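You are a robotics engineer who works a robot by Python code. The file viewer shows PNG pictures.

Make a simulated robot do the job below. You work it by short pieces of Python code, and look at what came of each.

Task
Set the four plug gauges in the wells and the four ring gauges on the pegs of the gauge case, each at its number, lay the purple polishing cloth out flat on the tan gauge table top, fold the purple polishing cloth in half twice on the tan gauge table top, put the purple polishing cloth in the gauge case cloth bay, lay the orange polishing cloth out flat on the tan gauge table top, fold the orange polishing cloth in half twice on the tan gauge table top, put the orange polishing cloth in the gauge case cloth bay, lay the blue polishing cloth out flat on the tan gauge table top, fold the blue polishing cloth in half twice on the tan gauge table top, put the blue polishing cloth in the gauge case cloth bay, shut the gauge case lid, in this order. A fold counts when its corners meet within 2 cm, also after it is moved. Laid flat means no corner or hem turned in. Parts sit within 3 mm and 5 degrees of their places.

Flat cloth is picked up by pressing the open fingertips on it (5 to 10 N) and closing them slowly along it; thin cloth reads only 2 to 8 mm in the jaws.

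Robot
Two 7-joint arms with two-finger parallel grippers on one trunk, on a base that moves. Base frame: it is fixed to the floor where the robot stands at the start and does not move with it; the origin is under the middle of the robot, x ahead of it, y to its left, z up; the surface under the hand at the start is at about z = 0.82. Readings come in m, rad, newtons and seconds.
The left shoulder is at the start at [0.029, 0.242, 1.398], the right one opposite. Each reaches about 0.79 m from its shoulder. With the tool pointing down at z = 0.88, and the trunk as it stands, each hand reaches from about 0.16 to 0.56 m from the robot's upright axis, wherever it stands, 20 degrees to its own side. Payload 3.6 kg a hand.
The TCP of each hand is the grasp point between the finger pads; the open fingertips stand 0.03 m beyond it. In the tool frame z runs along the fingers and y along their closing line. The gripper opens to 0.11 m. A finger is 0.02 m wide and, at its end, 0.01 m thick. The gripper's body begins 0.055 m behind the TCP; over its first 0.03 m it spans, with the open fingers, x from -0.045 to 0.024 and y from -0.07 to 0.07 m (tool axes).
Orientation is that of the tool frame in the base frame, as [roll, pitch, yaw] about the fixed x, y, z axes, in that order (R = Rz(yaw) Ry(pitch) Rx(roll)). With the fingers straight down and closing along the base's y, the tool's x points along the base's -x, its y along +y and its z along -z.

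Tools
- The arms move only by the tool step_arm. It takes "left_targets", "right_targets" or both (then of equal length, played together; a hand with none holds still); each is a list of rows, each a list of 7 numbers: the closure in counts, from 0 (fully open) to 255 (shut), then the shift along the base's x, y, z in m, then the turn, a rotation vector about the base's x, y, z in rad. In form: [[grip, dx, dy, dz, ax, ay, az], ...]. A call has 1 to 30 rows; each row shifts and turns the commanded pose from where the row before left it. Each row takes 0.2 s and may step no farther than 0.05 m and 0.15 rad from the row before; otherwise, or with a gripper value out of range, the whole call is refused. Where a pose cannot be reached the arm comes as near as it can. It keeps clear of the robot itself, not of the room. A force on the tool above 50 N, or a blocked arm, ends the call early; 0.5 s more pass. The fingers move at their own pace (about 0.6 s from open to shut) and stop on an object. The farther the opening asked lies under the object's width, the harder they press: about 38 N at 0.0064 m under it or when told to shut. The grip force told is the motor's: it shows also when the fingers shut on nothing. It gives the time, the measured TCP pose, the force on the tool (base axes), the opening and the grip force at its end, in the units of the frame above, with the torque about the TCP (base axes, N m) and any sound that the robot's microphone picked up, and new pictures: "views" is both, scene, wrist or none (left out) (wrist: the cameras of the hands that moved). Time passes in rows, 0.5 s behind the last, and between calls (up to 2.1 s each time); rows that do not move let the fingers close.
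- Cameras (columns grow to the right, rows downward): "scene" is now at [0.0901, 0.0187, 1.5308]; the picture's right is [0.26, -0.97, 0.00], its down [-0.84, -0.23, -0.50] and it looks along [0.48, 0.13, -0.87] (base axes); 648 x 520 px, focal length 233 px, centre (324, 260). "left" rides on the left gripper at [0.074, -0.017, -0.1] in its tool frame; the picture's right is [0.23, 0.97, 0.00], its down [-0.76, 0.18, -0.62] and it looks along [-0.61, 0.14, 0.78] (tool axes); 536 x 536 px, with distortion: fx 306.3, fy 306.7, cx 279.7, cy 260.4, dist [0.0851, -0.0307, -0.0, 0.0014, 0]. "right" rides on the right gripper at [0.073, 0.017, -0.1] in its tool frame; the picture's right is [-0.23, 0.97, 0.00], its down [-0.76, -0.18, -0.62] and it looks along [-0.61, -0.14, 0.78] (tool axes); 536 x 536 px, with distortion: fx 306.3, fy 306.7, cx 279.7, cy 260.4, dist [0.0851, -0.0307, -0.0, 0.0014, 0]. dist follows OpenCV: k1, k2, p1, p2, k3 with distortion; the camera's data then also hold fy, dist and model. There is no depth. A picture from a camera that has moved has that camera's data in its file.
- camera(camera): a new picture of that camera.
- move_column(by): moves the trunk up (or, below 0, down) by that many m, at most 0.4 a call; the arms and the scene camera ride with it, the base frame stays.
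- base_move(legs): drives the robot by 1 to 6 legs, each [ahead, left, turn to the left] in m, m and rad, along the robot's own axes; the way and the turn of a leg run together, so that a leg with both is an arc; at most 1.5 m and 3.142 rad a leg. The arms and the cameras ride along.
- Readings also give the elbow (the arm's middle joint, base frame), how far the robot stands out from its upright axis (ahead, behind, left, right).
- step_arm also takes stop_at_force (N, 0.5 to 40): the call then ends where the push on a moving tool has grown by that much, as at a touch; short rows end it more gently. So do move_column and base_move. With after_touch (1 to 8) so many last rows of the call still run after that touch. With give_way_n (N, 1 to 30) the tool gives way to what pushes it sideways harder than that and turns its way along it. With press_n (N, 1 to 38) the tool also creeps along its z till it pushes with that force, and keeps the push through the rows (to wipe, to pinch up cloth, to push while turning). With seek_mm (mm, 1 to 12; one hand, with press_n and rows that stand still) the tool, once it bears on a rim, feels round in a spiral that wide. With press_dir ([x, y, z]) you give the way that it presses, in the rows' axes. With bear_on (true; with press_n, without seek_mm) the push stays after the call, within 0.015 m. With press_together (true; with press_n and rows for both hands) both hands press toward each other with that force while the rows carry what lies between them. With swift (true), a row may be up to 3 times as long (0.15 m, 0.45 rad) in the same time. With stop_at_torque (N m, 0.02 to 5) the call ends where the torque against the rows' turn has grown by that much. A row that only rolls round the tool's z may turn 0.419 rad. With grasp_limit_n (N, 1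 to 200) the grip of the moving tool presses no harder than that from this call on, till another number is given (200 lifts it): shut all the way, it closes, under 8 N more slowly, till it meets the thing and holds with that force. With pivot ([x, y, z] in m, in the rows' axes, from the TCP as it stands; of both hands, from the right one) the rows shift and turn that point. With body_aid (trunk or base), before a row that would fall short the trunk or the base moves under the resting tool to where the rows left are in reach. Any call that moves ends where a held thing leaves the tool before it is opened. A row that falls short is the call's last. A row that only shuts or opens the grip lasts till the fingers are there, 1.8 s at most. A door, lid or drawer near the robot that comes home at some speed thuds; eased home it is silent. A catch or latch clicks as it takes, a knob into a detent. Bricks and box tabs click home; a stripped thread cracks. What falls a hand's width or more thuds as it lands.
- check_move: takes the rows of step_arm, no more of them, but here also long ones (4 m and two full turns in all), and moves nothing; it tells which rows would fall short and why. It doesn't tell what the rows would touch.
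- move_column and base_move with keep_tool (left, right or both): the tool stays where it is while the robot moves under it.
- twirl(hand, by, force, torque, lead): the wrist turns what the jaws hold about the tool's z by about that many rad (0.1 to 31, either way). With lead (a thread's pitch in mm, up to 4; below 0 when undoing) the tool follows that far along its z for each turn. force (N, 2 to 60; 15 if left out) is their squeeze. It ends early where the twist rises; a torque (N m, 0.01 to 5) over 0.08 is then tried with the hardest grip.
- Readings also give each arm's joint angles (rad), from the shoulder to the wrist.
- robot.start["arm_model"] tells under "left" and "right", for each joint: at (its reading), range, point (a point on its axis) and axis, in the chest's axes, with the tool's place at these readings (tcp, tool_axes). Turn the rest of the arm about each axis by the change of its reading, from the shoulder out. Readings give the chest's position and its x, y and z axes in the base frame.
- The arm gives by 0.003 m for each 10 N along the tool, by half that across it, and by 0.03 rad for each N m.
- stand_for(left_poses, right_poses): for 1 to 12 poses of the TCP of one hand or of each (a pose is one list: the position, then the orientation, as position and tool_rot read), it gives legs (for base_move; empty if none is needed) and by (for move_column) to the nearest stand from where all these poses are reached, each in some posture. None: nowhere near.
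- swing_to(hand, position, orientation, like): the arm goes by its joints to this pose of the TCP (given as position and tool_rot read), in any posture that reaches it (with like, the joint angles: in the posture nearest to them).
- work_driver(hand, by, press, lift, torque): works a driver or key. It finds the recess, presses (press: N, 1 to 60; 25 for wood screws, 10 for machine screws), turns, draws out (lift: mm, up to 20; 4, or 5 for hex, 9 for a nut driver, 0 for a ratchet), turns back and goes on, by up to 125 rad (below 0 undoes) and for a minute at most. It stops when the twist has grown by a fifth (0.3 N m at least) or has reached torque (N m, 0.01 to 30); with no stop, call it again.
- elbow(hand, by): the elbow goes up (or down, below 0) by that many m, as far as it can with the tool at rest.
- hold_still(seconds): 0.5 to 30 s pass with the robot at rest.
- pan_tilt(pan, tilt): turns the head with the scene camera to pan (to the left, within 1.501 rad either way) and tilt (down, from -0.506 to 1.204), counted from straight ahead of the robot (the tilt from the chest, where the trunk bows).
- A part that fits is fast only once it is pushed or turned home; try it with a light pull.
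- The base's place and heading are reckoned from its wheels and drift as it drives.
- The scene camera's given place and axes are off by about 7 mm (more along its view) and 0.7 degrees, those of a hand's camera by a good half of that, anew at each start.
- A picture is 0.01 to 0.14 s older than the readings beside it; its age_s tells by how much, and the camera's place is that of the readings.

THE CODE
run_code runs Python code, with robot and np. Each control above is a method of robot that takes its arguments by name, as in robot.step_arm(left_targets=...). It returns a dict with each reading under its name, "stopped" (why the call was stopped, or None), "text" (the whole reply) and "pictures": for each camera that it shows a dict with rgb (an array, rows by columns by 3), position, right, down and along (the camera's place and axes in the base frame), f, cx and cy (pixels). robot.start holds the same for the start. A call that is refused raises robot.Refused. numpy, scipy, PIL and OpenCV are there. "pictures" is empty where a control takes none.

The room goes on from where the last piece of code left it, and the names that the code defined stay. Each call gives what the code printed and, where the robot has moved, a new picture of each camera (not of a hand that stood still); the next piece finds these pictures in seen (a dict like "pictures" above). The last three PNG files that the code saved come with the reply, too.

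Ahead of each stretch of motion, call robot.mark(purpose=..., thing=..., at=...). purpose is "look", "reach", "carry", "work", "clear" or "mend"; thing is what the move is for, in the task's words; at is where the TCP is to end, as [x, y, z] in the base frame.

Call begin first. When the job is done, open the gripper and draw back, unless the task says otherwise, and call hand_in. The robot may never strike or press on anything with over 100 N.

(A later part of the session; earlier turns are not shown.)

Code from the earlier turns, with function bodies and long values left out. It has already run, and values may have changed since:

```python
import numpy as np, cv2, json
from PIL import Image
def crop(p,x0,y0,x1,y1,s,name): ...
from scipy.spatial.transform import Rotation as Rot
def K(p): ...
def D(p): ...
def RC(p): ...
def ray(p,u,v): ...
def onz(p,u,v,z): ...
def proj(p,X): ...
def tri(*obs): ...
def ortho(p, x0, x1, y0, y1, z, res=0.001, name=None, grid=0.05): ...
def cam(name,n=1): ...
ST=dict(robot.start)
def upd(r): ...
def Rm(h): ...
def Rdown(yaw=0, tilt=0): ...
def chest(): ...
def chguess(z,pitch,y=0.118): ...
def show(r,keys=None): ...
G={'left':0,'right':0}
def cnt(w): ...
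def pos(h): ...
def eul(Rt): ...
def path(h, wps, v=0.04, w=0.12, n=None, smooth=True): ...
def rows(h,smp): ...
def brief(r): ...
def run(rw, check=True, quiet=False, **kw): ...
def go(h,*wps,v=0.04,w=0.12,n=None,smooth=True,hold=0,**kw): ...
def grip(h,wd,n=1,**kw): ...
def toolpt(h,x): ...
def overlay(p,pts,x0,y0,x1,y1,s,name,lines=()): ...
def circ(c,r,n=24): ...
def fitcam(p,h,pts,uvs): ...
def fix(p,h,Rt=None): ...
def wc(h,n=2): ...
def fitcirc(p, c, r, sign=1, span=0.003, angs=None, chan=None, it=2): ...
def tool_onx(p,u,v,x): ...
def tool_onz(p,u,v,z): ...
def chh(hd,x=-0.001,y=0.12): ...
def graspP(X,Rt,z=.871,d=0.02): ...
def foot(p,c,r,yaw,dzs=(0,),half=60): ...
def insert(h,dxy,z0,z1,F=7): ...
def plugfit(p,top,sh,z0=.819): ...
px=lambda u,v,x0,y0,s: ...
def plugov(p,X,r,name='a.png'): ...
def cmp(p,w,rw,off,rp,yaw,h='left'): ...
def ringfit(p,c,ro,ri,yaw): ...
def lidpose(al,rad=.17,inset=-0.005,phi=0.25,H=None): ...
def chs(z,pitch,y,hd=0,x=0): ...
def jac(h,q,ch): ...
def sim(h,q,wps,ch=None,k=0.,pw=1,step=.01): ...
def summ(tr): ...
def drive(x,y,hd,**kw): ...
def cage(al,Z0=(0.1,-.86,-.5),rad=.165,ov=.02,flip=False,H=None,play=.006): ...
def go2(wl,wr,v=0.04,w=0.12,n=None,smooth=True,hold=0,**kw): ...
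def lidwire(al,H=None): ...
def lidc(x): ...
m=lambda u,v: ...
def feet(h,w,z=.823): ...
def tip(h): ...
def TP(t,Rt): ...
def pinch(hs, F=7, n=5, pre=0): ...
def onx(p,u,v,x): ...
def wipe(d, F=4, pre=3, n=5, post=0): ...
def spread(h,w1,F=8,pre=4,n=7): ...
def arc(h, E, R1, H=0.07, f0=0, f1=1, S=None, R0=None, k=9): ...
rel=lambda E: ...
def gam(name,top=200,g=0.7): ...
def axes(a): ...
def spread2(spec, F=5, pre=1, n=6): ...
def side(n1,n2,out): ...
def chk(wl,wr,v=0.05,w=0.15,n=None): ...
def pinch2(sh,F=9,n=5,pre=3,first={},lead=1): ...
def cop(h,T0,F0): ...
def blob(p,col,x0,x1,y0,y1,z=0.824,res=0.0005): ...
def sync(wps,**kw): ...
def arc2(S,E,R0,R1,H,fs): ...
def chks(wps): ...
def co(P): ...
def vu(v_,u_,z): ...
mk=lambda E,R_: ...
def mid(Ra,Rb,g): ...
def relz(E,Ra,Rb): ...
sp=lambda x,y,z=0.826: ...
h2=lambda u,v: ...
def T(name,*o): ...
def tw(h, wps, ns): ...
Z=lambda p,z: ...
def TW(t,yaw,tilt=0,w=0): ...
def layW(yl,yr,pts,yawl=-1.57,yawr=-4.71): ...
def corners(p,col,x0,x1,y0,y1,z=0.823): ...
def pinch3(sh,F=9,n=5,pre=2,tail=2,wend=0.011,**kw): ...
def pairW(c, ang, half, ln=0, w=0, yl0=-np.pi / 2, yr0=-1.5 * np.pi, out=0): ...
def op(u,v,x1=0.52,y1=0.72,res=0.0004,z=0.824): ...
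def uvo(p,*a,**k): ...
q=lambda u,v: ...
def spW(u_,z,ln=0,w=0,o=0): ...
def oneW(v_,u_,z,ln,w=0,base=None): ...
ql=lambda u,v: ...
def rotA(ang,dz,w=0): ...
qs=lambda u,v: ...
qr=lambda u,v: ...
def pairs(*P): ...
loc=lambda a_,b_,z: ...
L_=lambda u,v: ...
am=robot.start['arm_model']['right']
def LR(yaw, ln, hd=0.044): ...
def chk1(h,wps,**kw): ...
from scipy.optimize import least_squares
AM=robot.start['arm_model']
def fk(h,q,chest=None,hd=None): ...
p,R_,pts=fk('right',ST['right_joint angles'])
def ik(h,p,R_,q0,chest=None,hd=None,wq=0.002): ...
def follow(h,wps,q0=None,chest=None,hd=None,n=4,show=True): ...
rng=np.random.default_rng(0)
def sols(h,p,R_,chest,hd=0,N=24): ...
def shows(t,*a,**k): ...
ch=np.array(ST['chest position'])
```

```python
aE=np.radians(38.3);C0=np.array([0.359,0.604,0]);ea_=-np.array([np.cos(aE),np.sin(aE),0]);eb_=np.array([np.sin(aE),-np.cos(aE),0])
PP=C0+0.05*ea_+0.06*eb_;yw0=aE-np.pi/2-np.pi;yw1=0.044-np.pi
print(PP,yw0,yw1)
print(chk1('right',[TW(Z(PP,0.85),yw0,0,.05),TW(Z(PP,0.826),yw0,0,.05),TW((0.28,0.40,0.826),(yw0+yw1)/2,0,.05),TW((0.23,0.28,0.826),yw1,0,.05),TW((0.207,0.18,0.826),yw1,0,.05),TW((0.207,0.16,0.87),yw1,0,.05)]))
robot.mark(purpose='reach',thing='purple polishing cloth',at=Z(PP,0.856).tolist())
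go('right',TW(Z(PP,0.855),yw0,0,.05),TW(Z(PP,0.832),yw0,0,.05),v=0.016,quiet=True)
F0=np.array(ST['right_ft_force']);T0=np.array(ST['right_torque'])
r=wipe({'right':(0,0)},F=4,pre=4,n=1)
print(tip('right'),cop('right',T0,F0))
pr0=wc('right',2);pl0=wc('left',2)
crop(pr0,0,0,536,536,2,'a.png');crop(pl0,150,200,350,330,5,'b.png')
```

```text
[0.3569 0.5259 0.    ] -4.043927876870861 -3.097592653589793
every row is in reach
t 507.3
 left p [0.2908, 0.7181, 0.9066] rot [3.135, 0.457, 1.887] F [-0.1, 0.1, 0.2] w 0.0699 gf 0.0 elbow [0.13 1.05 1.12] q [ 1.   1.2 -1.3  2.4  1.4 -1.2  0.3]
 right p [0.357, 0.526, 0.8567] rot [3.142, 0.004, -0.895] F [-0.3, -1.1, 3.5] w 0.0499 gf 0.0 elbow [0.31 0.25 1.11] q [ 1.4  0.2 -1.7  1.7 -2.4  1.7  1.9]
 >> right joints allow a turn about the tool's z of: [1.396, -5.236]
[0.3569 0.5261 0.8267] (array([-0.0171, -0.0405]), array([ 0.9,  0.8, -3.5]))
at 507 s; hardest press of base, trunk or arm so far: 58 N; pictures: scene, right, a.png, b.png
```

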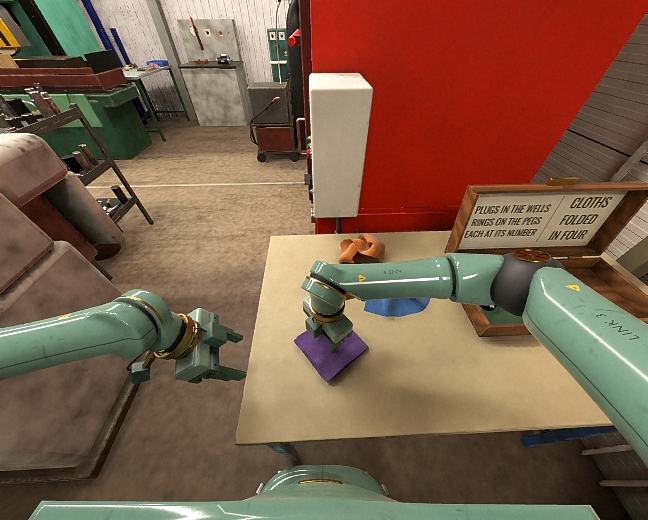

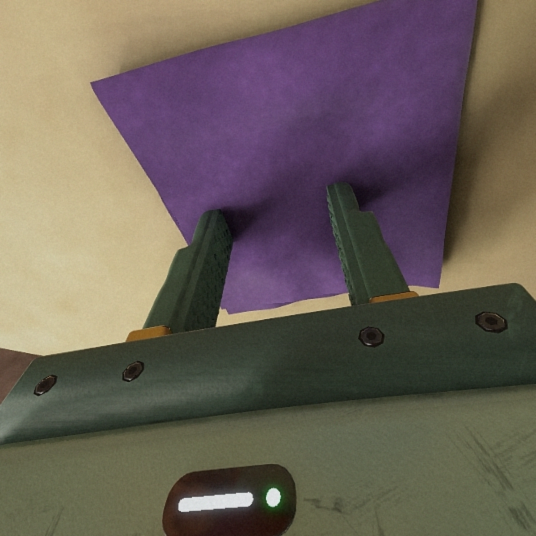

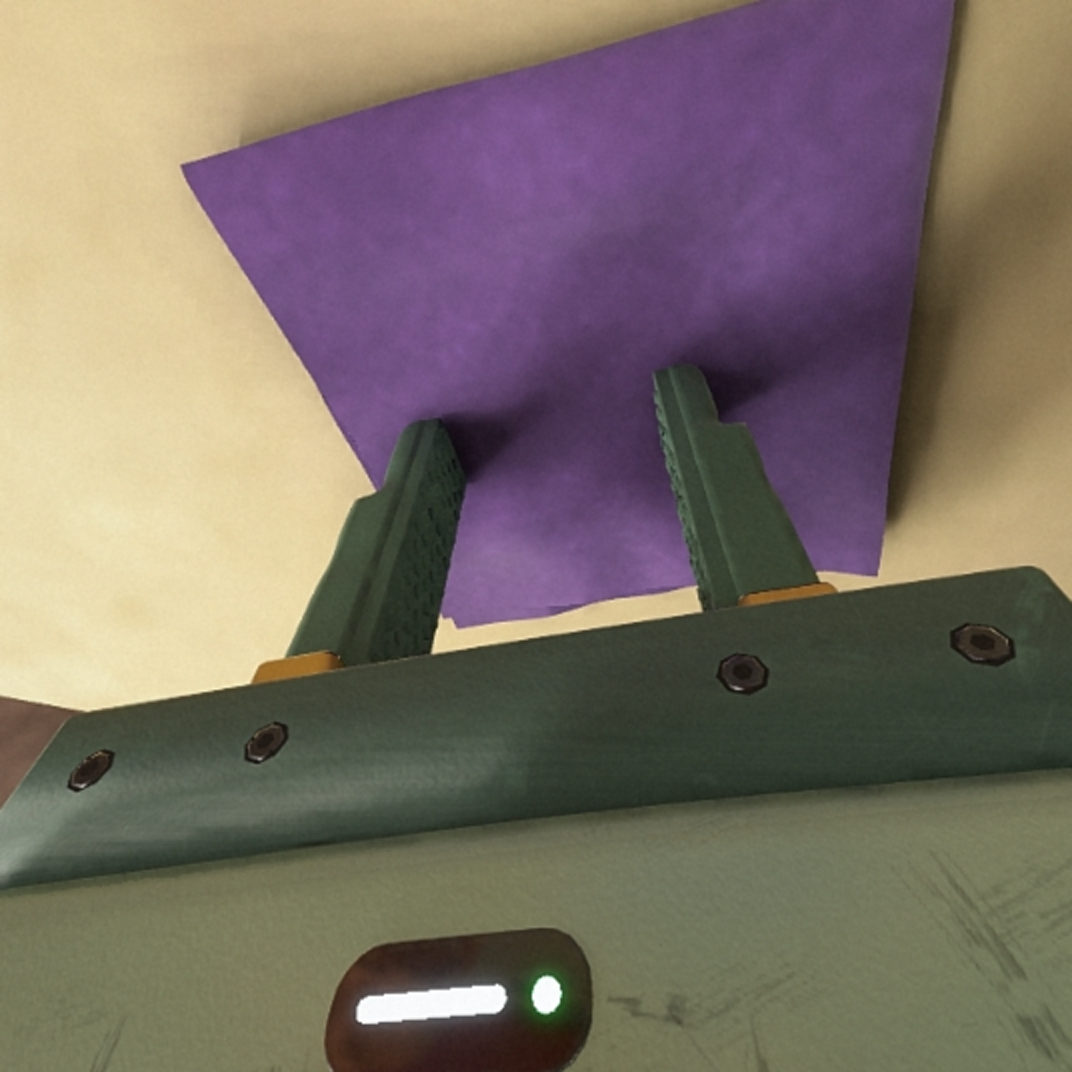

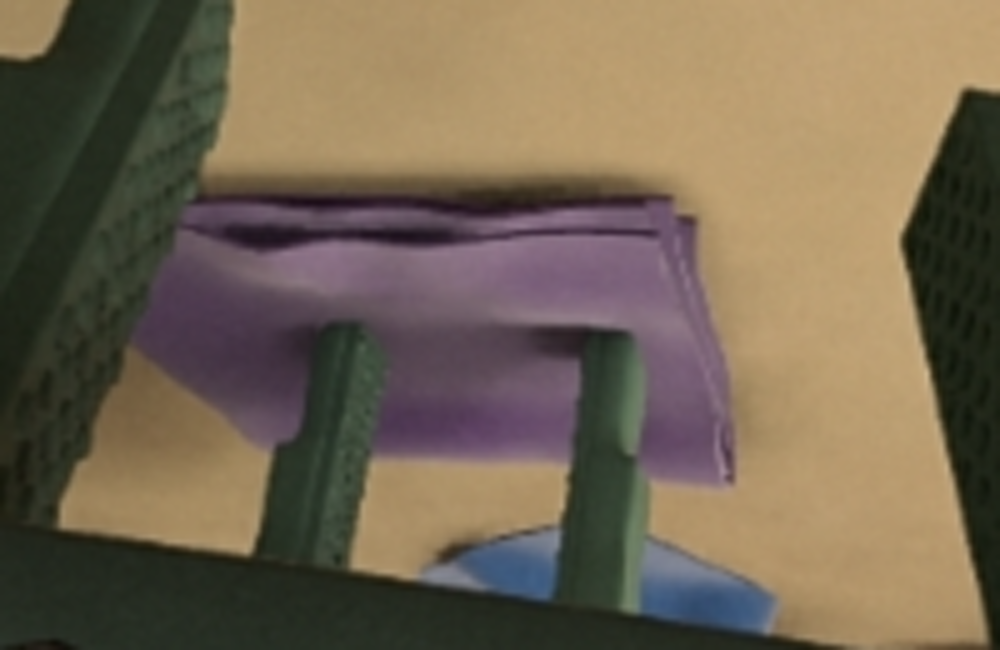

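```python
def slide(h,pts,F=5,pre=1,v=0.02,roll=0):
    # pts: (x,y,dyaw cumulative); pressed slide, height left to the press
    z=pos(h)[2];R0=Rm(h)*Rot.from_rotvec([roll,0,0])
    wps=[]
    for x,y,a in pts:
        R_=Rot.from_euler('z',a)*R0;p=TP((x,y,0),R_);p[2]=z;wps.append((p,R_,None))
    rw=rows(h,path(h,wps,v,0.1,None,True))
    return run({h:[[G[h],0,0,0,0,0,0]]*pre+rw},press_n=F,quiet=True)
robot.mark(purpose='carry',thing='purple polishing cloth',at=[0.207,0.18,0.856])
slide('right',[(0.325,0.485,0.0)],F=5,v=0.012,roll=0.007)
print(tip('right'),cop('right',T0,F0))
pr1=wc('right',2);pl1=wc('left',2)
crop(pr0,60,0,500,340,1.5,'a.png') if False else None
Image.fromarray(np.hstack([pr0['rgb'][:340],pr1['rgb'][:340]])).save('a.png');crop(pl1,150,200,350,330,5,'b.png')
```

```text
[0.3254 0.4853 0.8258] (array([ 0.    , -0.0067]), array([-0.1, -1.7, -6. ]))
at 509 s; hardest press of base, trunk or arm so far: 58 N; pictures: scene, right, a.png, b.png
```

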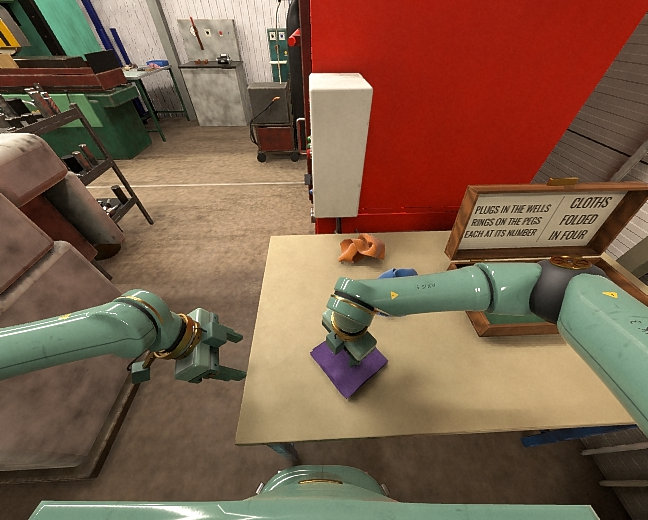

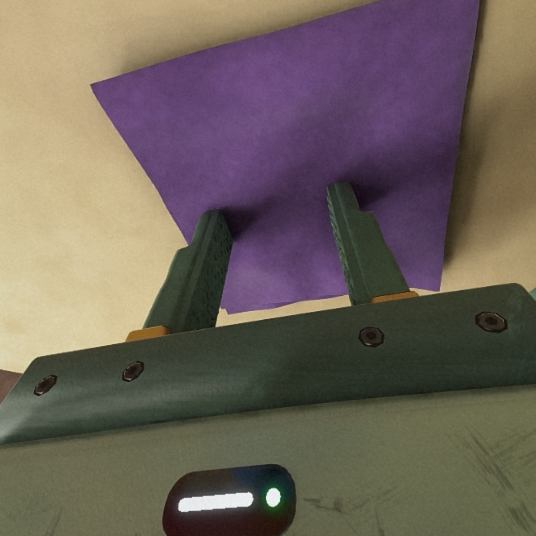

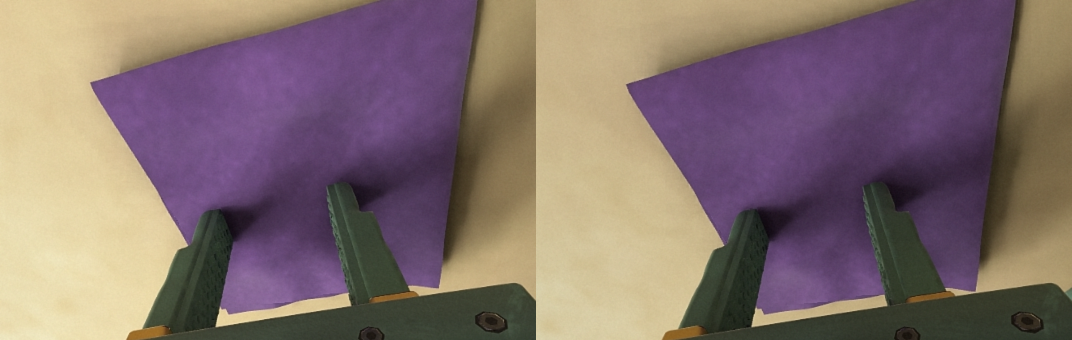

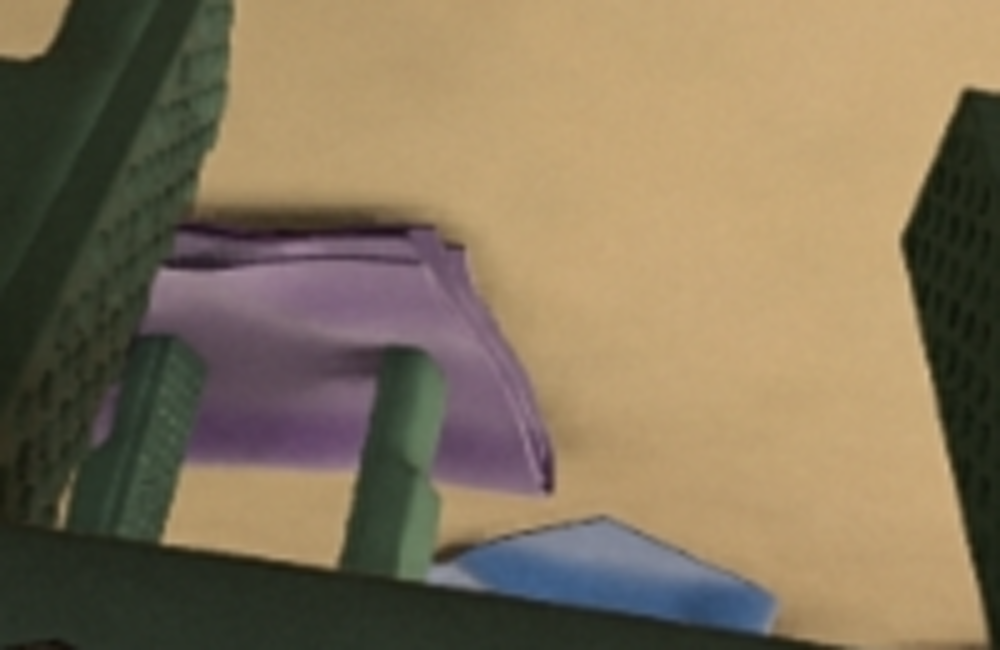

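```python
da=yw1-yw0
slide('right',[(0.29,0.40,da*0.4),(0.262,0.28,da*0.9),(0.245,0.20,da)],F=5,v=0.022)
print(tip('right'),cop('right',T0,F0),ST['right_joint angles'])
pr2=wc('right',2);s=cam('scene',2)
Image.fromarray(np.hstack([pr0['rgb'][:340],pr2['rgb'][:340]])).save('a.png')
ortho(s,0.10,0.40,0.0,0.45,0.82,0.0005,'b.png')
```

```text
[0.2446 0.1997 0.8251] (array([-0.0154, -0.0152]), array([ 1. , -1.7, -6. ])) [1.576, 1.381, -2.115, 2.302, -2.423, 1.299, 0.632]
at 513 s; hardest press of base, trunk or arm so far: 58 N; pictures: scene, right, a.png, b.png
```

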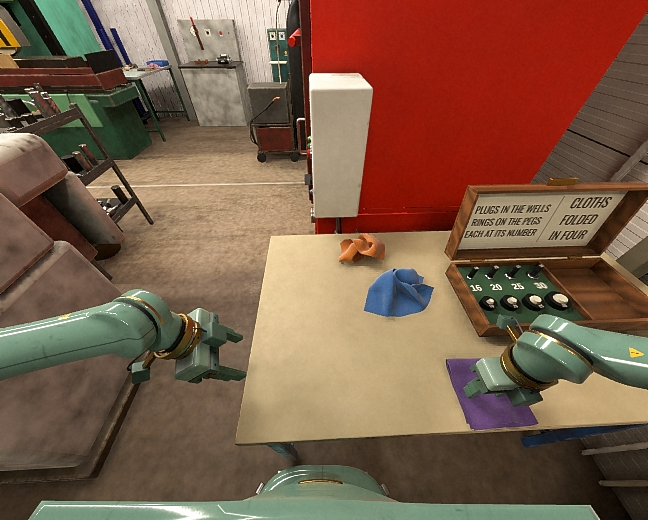

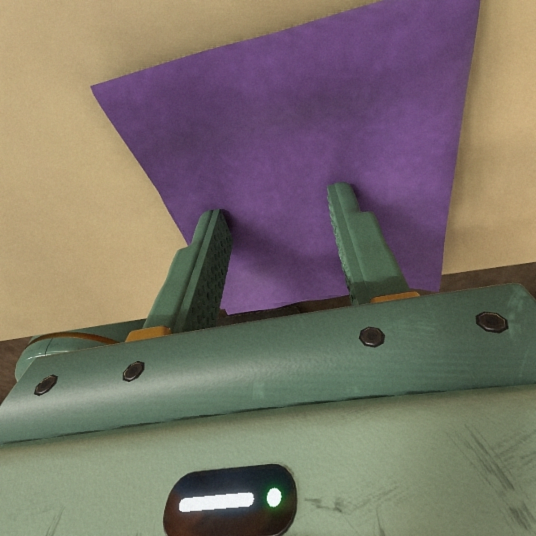

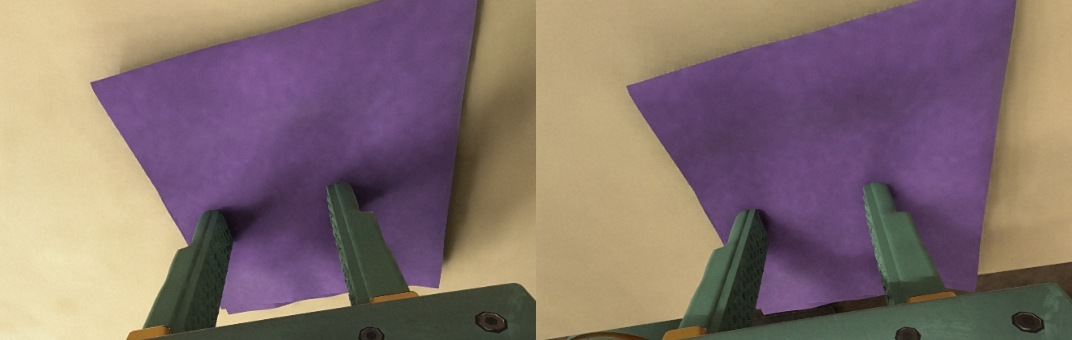

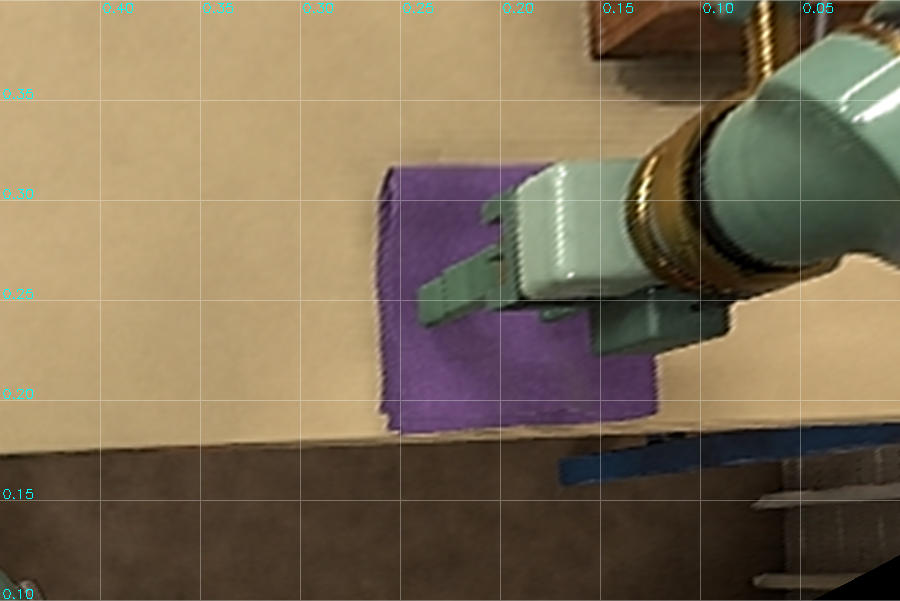

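```python
crop(pr2,0,240,536,360,3,'a.png');gam('a.png',200,0.8)
for uv in((0,340.5),(60,332),(130,322),(445,274.5),(500,267),(535,262)): print(uv,onz(pr2,*uv,0.82).round(4))
print(onz(pr2,229,314,0.824).round(4),onz(pr2,440,291,0.83).round(4))
ortho(pr2,0.15,0.35,0.08,0.32,0.822,0.0003,'b.png',grid=0.02)
```

```text
(0, 340.5) [0.1769 0.4078 0.82  ]
(60, 332) [0.1776 0.3633 0.82  ]
(130, 322) [0.1785 0.3133 0.82  ]
(445, 274.5) [0.1865 0.1156 0.82  ]
(500, 267) [0.1874 0.0881 0.82  ]
(535, 262) [0.188  0.0717 0.82  ]
[0.1786 0.245  0.824 ] [0.1843 0.1217 0.83  ]
at 513 s; hardest press of base, trunk or arm so far: 58 N; pictures: a.png, b.png
```

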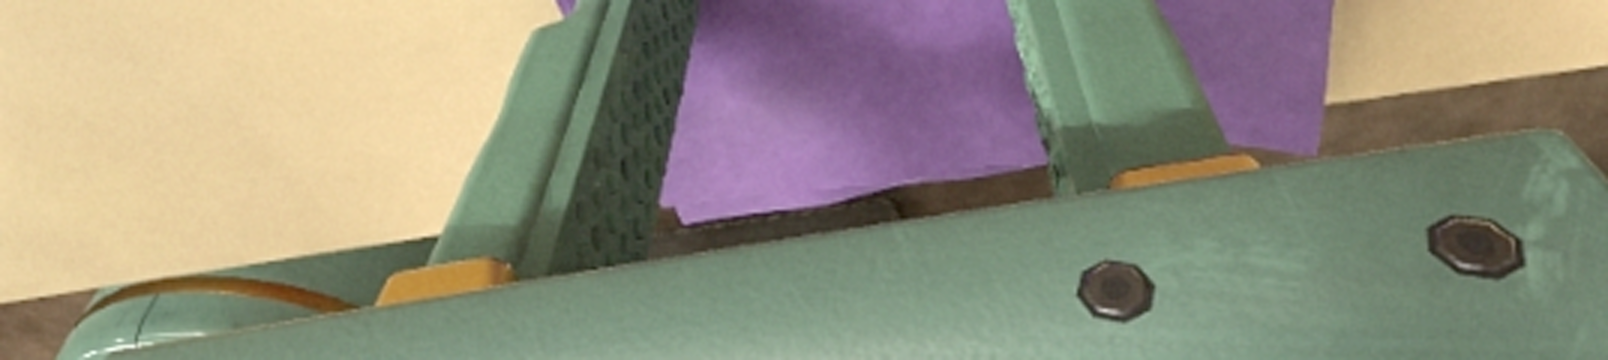

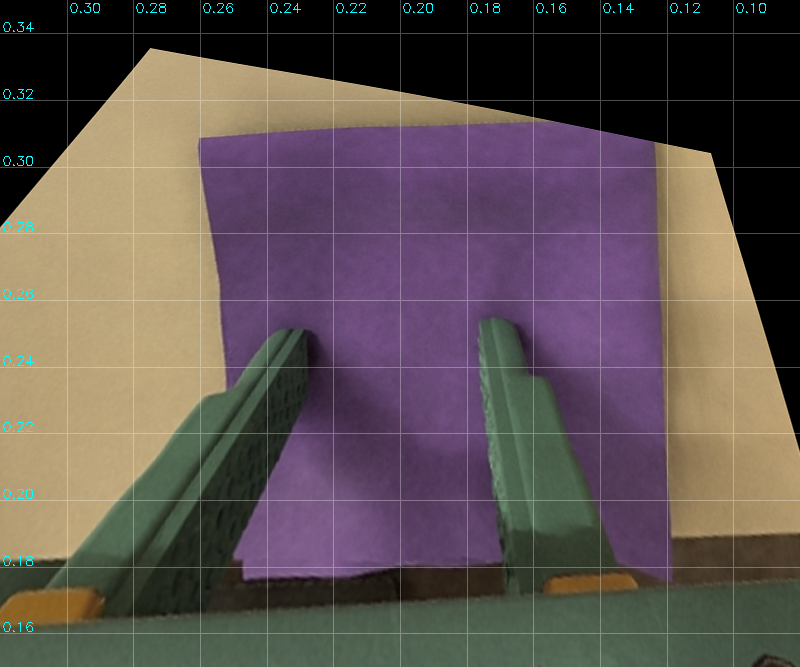

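```python
slide('right',[(0.2055,0.185,0)],F=5,v=0.014)
print(tip('right'))
p=pos('right')+np.array([0,-0.005,0.045])
robot.mark(purpose='reach',thing='purple polishing cloth',at=[0.145,0.19,0.82])
go('right',(p,None,None),v=0.018,quiet=True)
print(tip('right'),ST['right_joint angles'],ST['chest position'])
pr3=wc('right',2);s=cam('scene',2)
crop(pr3,0,0,536,400,2,'a.png')
crop(s,420,340,600,500,5,'b.png')
```

```text
[0.2068 0.1847 0.825 ]
[0.2055 0.1788 0.8685] [1.604, 1.625, -2.035, 2.47, -2.429, 1.457, 0.45] [-0.0029, 0.5352, 1.2128]
at 516 s; hardest press of base, trunk or arm so far: 58 N; pictures: scene, right, a.png, b.png
```

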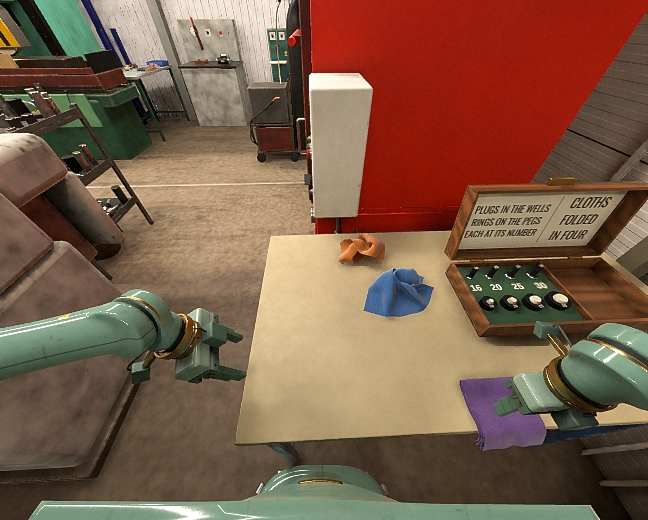

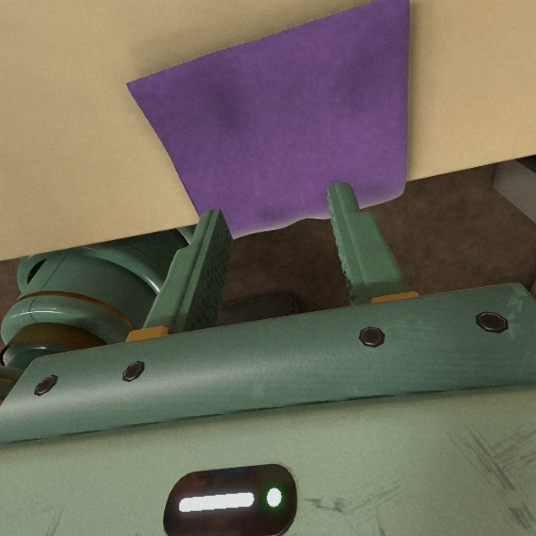

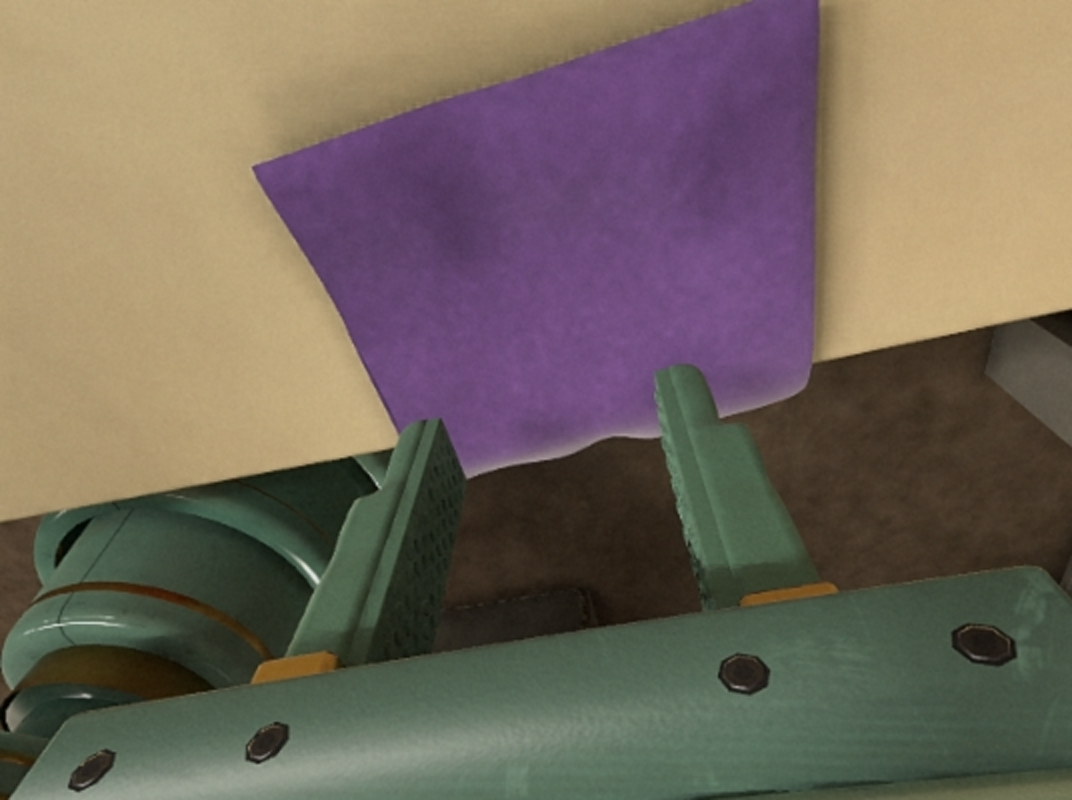

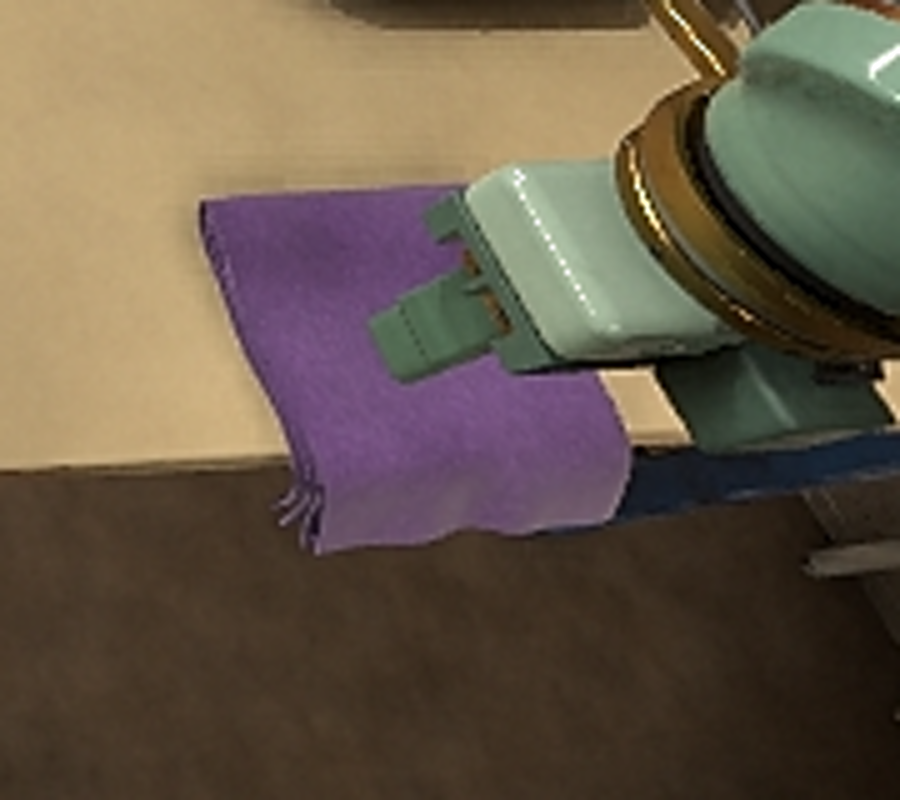

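```python
def hull(P,M,w=0.07):
    pts=[[a,b*(w/2+.01),.03] for a in(-.01,.01) for b in(-1,1)]+[[a,b*.07,c] for a in(-.045,.024) for b in(-1,1) for c in(-.055,-.085)]+[[.095,0,-.09]]
    return P+M.apply(np.array(pts))
def jpath(h,q0,q1,n=12,w=0.07):
    for g in np.linspace(0,1,n+1):
        q=np.array(q0)+(np.array(q1)-q0)*g;P,M,pts=fk(h,q);H=hull(P,M,w);ov=H[H[:,0]>0.135]
        print('  %.2f tip'%g,(P+M.apply([0,0,.03])).round(3),'dir',M.apply([0,0,1]).round(2),'elbow',pts[3].round(2),'wrist',pts[5].round(2),'min z over table',ov[:,2].min().round(3) if len(ov) else None)
qn=np.array(ST['right_joint angles'])
Rg=LR(-np.pi/2,1.75);pg=TP((0.10,0.19,0.80),Rg)
for q0 in([-0.3,1.19,-1.39,1.95,0.91,1.81,0.24],[-0.28,1.19,-1.41,1.95,-1.08,-1.82,-1.76]):
    q,e,pts=ik('right',pg,Rg,np.array(q0));print(q.round(2),e);jpath('right',qn,q)
```

```text
[-0.45  0.91 -1.13  1.48  0.33  2.2   0.27] 6.762103413429844e-05
  0.00 tip [0.205 0.179 0.869] dir [-0.01  0.01 -1.  ] elbow [ 0.02 -0.02  1.2 ] wrist [0.21 0.18 1.09] min z over table 0.868
  0.08 tip [0.144 0.192 0.852] dir [-0.31  0.09 -0.95] elbow [ 0.04 -0.02  1.19] wrist [0.21 0.17 1.06] min z over table 0.846
  0.17 tip [0.09  0.213 0.853] dir [-0.57  0.2  -0.8 ] elbow [ 0.06 -0.02  1.18] wrist [0.22 0.17 1.03] min z over table 0.892
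  0.25 tip [0.048 0.241 0.869] dir [-0.75  0.33 -0.57] elbow [ 0.07 -0.01  1.17] wrist [0.21 0.17 0.99] min z over table 0.86
  0.33 tip [0.023 0.272 0.895] dir [-0.83  0.48 -0.29] elbow [ 0.07 -0.01  1.15] wrist [0.21 0.17 0.96] min z over table 0.839
  0.42 tip [0.016 0.302 0.924] dir [-0.79  0.61  0.01] elbow [ 0.07 -0.    1.12] wrist [0.19 0.17 0.92] min z over table 0.895
  0.50 tip [0.028 0.326 0.949] dir [-0.64  0.71  0.29] elbow [0.07 0.   1.1 ] wrist [0.17 0.17 0.89] min z over table 0.881
  0.58 tip [0.054 0.342 0.964] dir [-0.39  0.77  0.51] elbow [0.06 0.01 1.08] wrist [0.14 0.17 0.85] min z over table 0.863
  0.67 tip [0.089 0.343 0.962] dir [-0.06  0.77  0.64] elbow [0.04 0.02 1.06] wrist [0.1  0.17 0.82] min z over table 0.88
  0.75 tip [0.122 0.329 0.941] dir [0.29 0.69 0.66] elbow [0.01 0.03 1.04] wrist [0.06 0.18 0.79] min z over table 0.835
  0.83 tip [0.141 0.297 0.902] dir [0.61 0.54 0.58] elbow [-0.02  0.04  1.03] wrist [0.01 0.18 0.77] min z over table 0.804
  0.92 tip [0.137 0.25  0.851] dir [0.86 0.32 0.4 ] elbow [-0.05  0.05  1.02] wrist [-0.05  0.18  0.76] min z over table 0.81
  1.00 tip [0.1  0.19 0.8 ] dir [0.98 0.04 0.18] elbow [-0.09  0.06  1.02] wrist [-0.12  0.18  0.76] min z over table None
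[-0.44  0.91 -1.15  1.48 -1.25 -2.21 -1.31] 6.559020099403358e-05
  0.00 tip [0.205 0.179 0.869] dir [-0.01  0.01 -1.  ] elbow [ 0.02 -0.02  1.2 ] wrist [0.21 0.18 1.09] min z over table 0.868
  0.08 tip [0.225 0.207 0.843] dir [ 0.05  0.16 -0.99] elbow [ 0.04 -0.02  1.19] wrist [0.21 0.17 1.06] min z over table 0.836
  0.17 tip [0.242 0.24  0.822] dir [ 0.12  0.32 -0.94] elbow [ 0.05 -0.02  1.18] wrist [0.22 0.17 1.03] min z over table 0.809
  0.25 tip [0.256 0.272 0.806] dir [ 0.2   0.48 -0.86] elbow [ 0.07 -0.01  1.17] wrist [0.21 0.17 0.99] min z over table 0.79
  0.33 tip [0.269 0.3   0.795] dir [ 0.29  0.6  -0.74] elbow [ 0.07 -0.01  1.15] wrist [0.21 0.17 0.96] min z over table 0.779
  0.42 tip [0.28  0.318 0.789] dir [ 0.41  0.68 -0.6 ] elbow [ 0.07 -0.    1.12] wrist [0.19 0.17 0.92] min z over table 0.776
  0.50 tip [0.288 0.324 0.785] dir [ 0.54  0.7  -0.46] elbow [0.07 0.   1.1 ] wrist [0.17 0.17 0.89] min z over table 0.774
  0.58 tip [0.288 0.317 0.782] dir [ 0.68  0.66 -0.32] elbow [0.06 0.01 1.08] wrist [0.14 0.17 0.85] min z over table 0.751
  0.67 tip [0.279 0.298 0.779] dir [ 0.81  0.56 -0.19] elbow [0.04 0.02 1.06] wrist [0.1  0.17 0.82] min z over table 0.725
  0.75 tip [0.256 0.269 0.776] dir [ 0.9   0.42 -0.08] elbow [0.01 0.03 1.04] wrist [0.06 0.18 0.79] min z over table 0.705
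  0.83 tip [0.217 0.238 0.778] dir [0.96 0.27 0.01] elbow [-0.02  0.04  1.03] wrist [0.01 0.18 0.77] min z over table 0.693
  0.92 tip [0.164 0.209 0.785] dir [0.99 0.13 0.1 ] elbow [-0.05  0.05  1.02] wrist [-0.05  0.18  0.76] min z over table 0.739
  1.00 tip [0.1  0.19 0.8 ] dir [0.98 0.04 0.18] elbow [-0.09  0.06  1.02] wrist [-0.12  0.18  0.76] min z over table None
at 516 s; hardest press of base, trunk or arm so far: 58 N; pictures: none, as the robot has not moved
```

```python
def plan(h,qa,qb,pen,N=8,init=None,wt=6):
    lo,hi=np.array(AM[h]['range']).T
    def f(x):
        Q=np.vstack([qa,x.reshape(-1,7),qb]);r=[(np.diff(Q,axis=0)*[1,1,1,1,.5,.5,.3]).ravel()];tp=[];rs=[]
        for q in Q:
            P,M,pts=fk(h,q);tp.append(P+M.apply([0,0,.03]));rs.append(M);r.append(pen(P,M,pts))
        r.append(wt*np.diff(tp,axis=0).ravel());r.append(np.concatenate([(b*a.inv()).as_rotvec() for a,b in zip(rs[:-1],rs[1:])]))
        return np.concatenate(r)
    x0=np.linspace(qa,qb,N+1)[1:-1] if init is None else init
    r=least_squares(f,np.clip(x0,lo+.11,hi-.11).ravel(),bounds=(np.tile(lo+.1,N-1),np.tile(hi-.1,N-1)),max_nfev=40)
    return np.vstack([qa,r.x.reshape(-1,7),qb])
def pen1(P,M,pts):
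    H=hull(P,M);a=np.maximum(0,np.minimum(H[:,0]-0.125,0.868-H[:,2]))
    w=pts[5];b=max(0,min(w[0]-0.08,0.92-w[2]))
    return 40*np.r_[a,b,np.maximum(0,H[:,1]-0.31),max(0,0.9-np.linalg.norm(0)-0.9)]
qb,e,_=ik('right',pg,Rg,np.array([-0.3,1.19,-1.39,1.95,0.91,1.81,0.24]))
Q=plan('right',qn,qb,pen1)
W=[]
for q in Q:
    P,M,pts=fk('right',q);W.append((P,M,0.07));print(q.round(2),(P+M.apply([0,0,.03])).round(3),M.apply([0,0,1]).round(2),pts[3].round(2),pts[5].round(2))
W[-1]=(pg,Rg,0.07)
smp=path('right',W[1:],v=0.04,w=0.135);print(len(smp))
rw=rows('right',smp);print(robot.check_move(right_targets=rw[:30])['text'])
```

```text
[ 1.6   1.62 -2.04  2.47 -2.43  1.46  0.45] [0.205 0.179 0.869] [-0.01  0.01 -1.  ] [ 0.02 -0.02  1.2 ] [0.21 0.18 1.09]
[ 1.42  1.67 -1.83  2.27 -1.89  1.49  0.42] [0.162 0.185 0.879] [-0.31  0.29 -0.9 ] [ 0.01 -0.02  1.2 ] [0.23 0.12 1.08]
[ 1.14  1.7  -1.74  2.05 -1.4   1.47  0.35] [0.122 0.19  0.883] [-0.42  0.63 -0.66] [ 0.   -0.02  1.21] [0.21 0.05 1.03]
[ 0.8   1.71 -1.71  1.87 -0.93  1.5   0.21] [0.085 0.194 0.89 ] [-0.29  0.89 -0.36] [ 0.   -0.02  1.22] [ 0.15 -0.    0.97]
[ 0.5   1.62 -1.63  1.73 -0.62  1.65  0.06] [0.089 0.198 0.896] [-0.08  0.99 -0.12] [ 0.02 -0.02  1.2 ] [ 0.11 -0.02  0.92]
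[ 0.19  1.47 -1.56  1.59 -0.35  1.85 -0.02] [0.091 0.204 0.881] [0.23 0.97 0.09] [ 0.02 -0.01  1.15] [ 0.04 -0.01  0.86]
[-0.09  1.29 -1.45  1.5  -0.13  2.05 -0.03] [0.092 0.205 0.859] [0.58 0.79 0.21] [-0.01  0.    1.1 ] [-0.03  0.03  0.81]
[-0.3   1.1  -1.31  1.47  0.09  2.17  0.08] [0.1   0.2   0.831] [0.86 0.46 0.24] [-0.05  0.03  1.06] [-0.09  0.1   0.78]
[-0.45  0.91 -1.13  1.48  0.33  2.2   0.27] [0.1  0.19 0.8 ] [0.98 0.04 0.18] [-0.09  0.06  1.02] [-0.12  0.18  0.76]
33
every row is in reach
at 516 s; hardest press of base, trunk or arm so far: 58 N; pictures: scene
```

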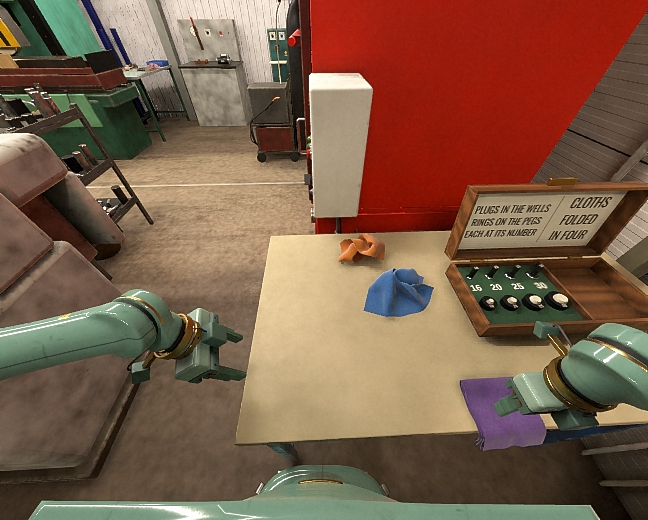

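```python
print(chk1('right',W[1:]+[(TP((0.178,0.19,0.815),Rg),Rg,0.0)]))
smp=path('right',W[1:],v=0.04,w=0.135,n=30);rw=rows('right',smp);print(max(np.linalg.norm(r[4:]) for r in rw))
if max(np.linalg.norm(r[4:]) for r in rw)>0.15: rw=rows('right',path('right',W[1:],v=0.04,w=0.135))
run({'right':rw})
Wturn=W
pr4=wc('right',2);s=cam('scene',2)
crop(pr4,0,0,536,400,2,'a.png')
crop(s,420,340,600,520,5,'b.png')
```

```text
every row is in reach
0.14416416110327734
t 522.5
 left p [0.2908, 0.718, 0.9067] rot [3.135, 0.457, 1.887] F [0.1, 0.0, 0.1] w 0.0699 gf 0.0 elbow [0.13 1.05 1.12] q [ 1.   1.2 -1.3  2.4  1.4 -1.2  0.3]
 right p [0.0699, 0.1889, 0.7947] rot [1.395, 0.004, 1.616] F [0.2, -0.2, 0.2] w 0.0710 gf 0.1 elbow [-0.04  0.06  1.01] q [-0.1  0.9 -1.6  1.5  0.3  2.6 -0.1]
 >> right joints allow a turn about the tool's z of: [3.316, -4.712]
at 522 s; hardest press of base, trunk or arm so far: 58 N; pictures: scene, right, a.png, b.png
```

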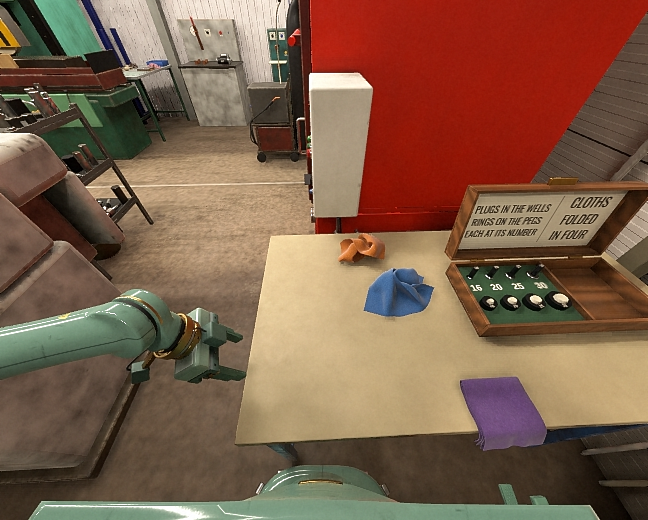

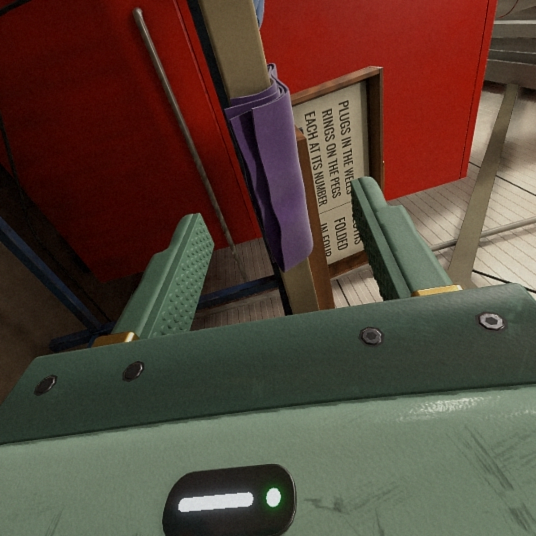

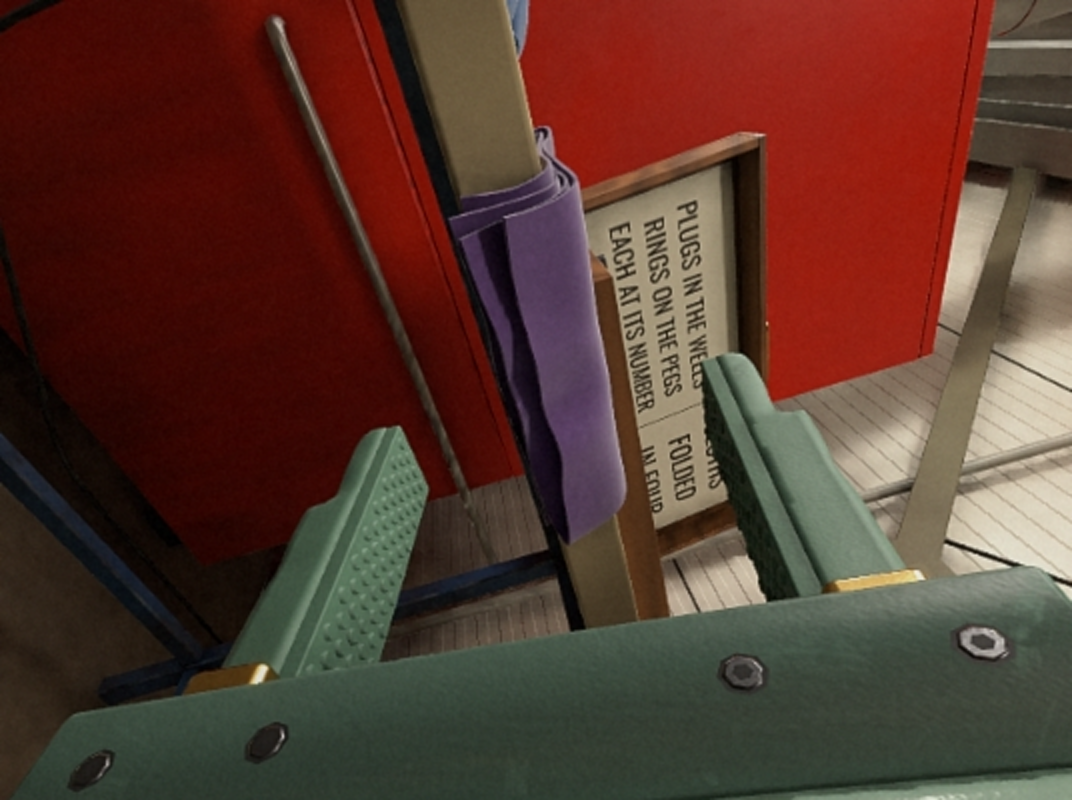

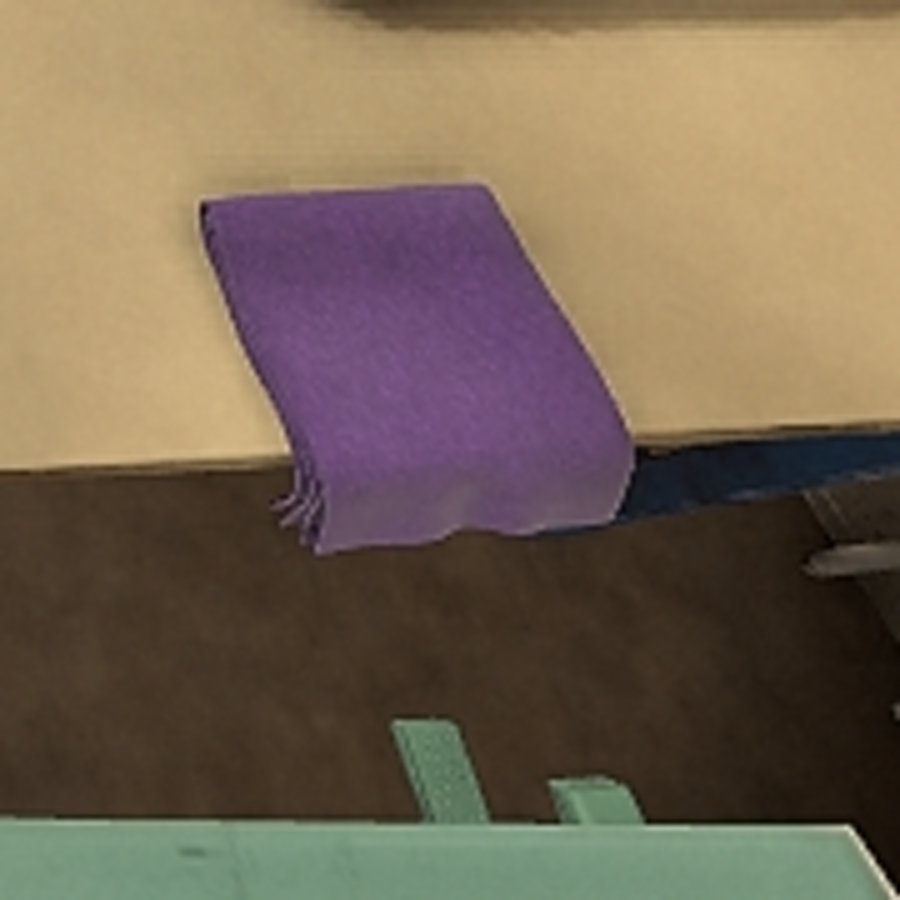

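```python
pr4=wc('right',4);s=cam('scene',4)
crop(pr4,215,55,305,145,8,'a.png');gam('a.png',200,0.6)
crop(s,465,420,501,456,20,'b.png');gam('b.png',200,0.6)
side('a.png','b.png','c.png')
crop(pr4,215,130,335,290,6,'d.png');gam('d.png',200,0.55)
```

```text
at 522 s; hardest press of base, trunk or arm so far: 58 N; pictures: c.png, d.png
```

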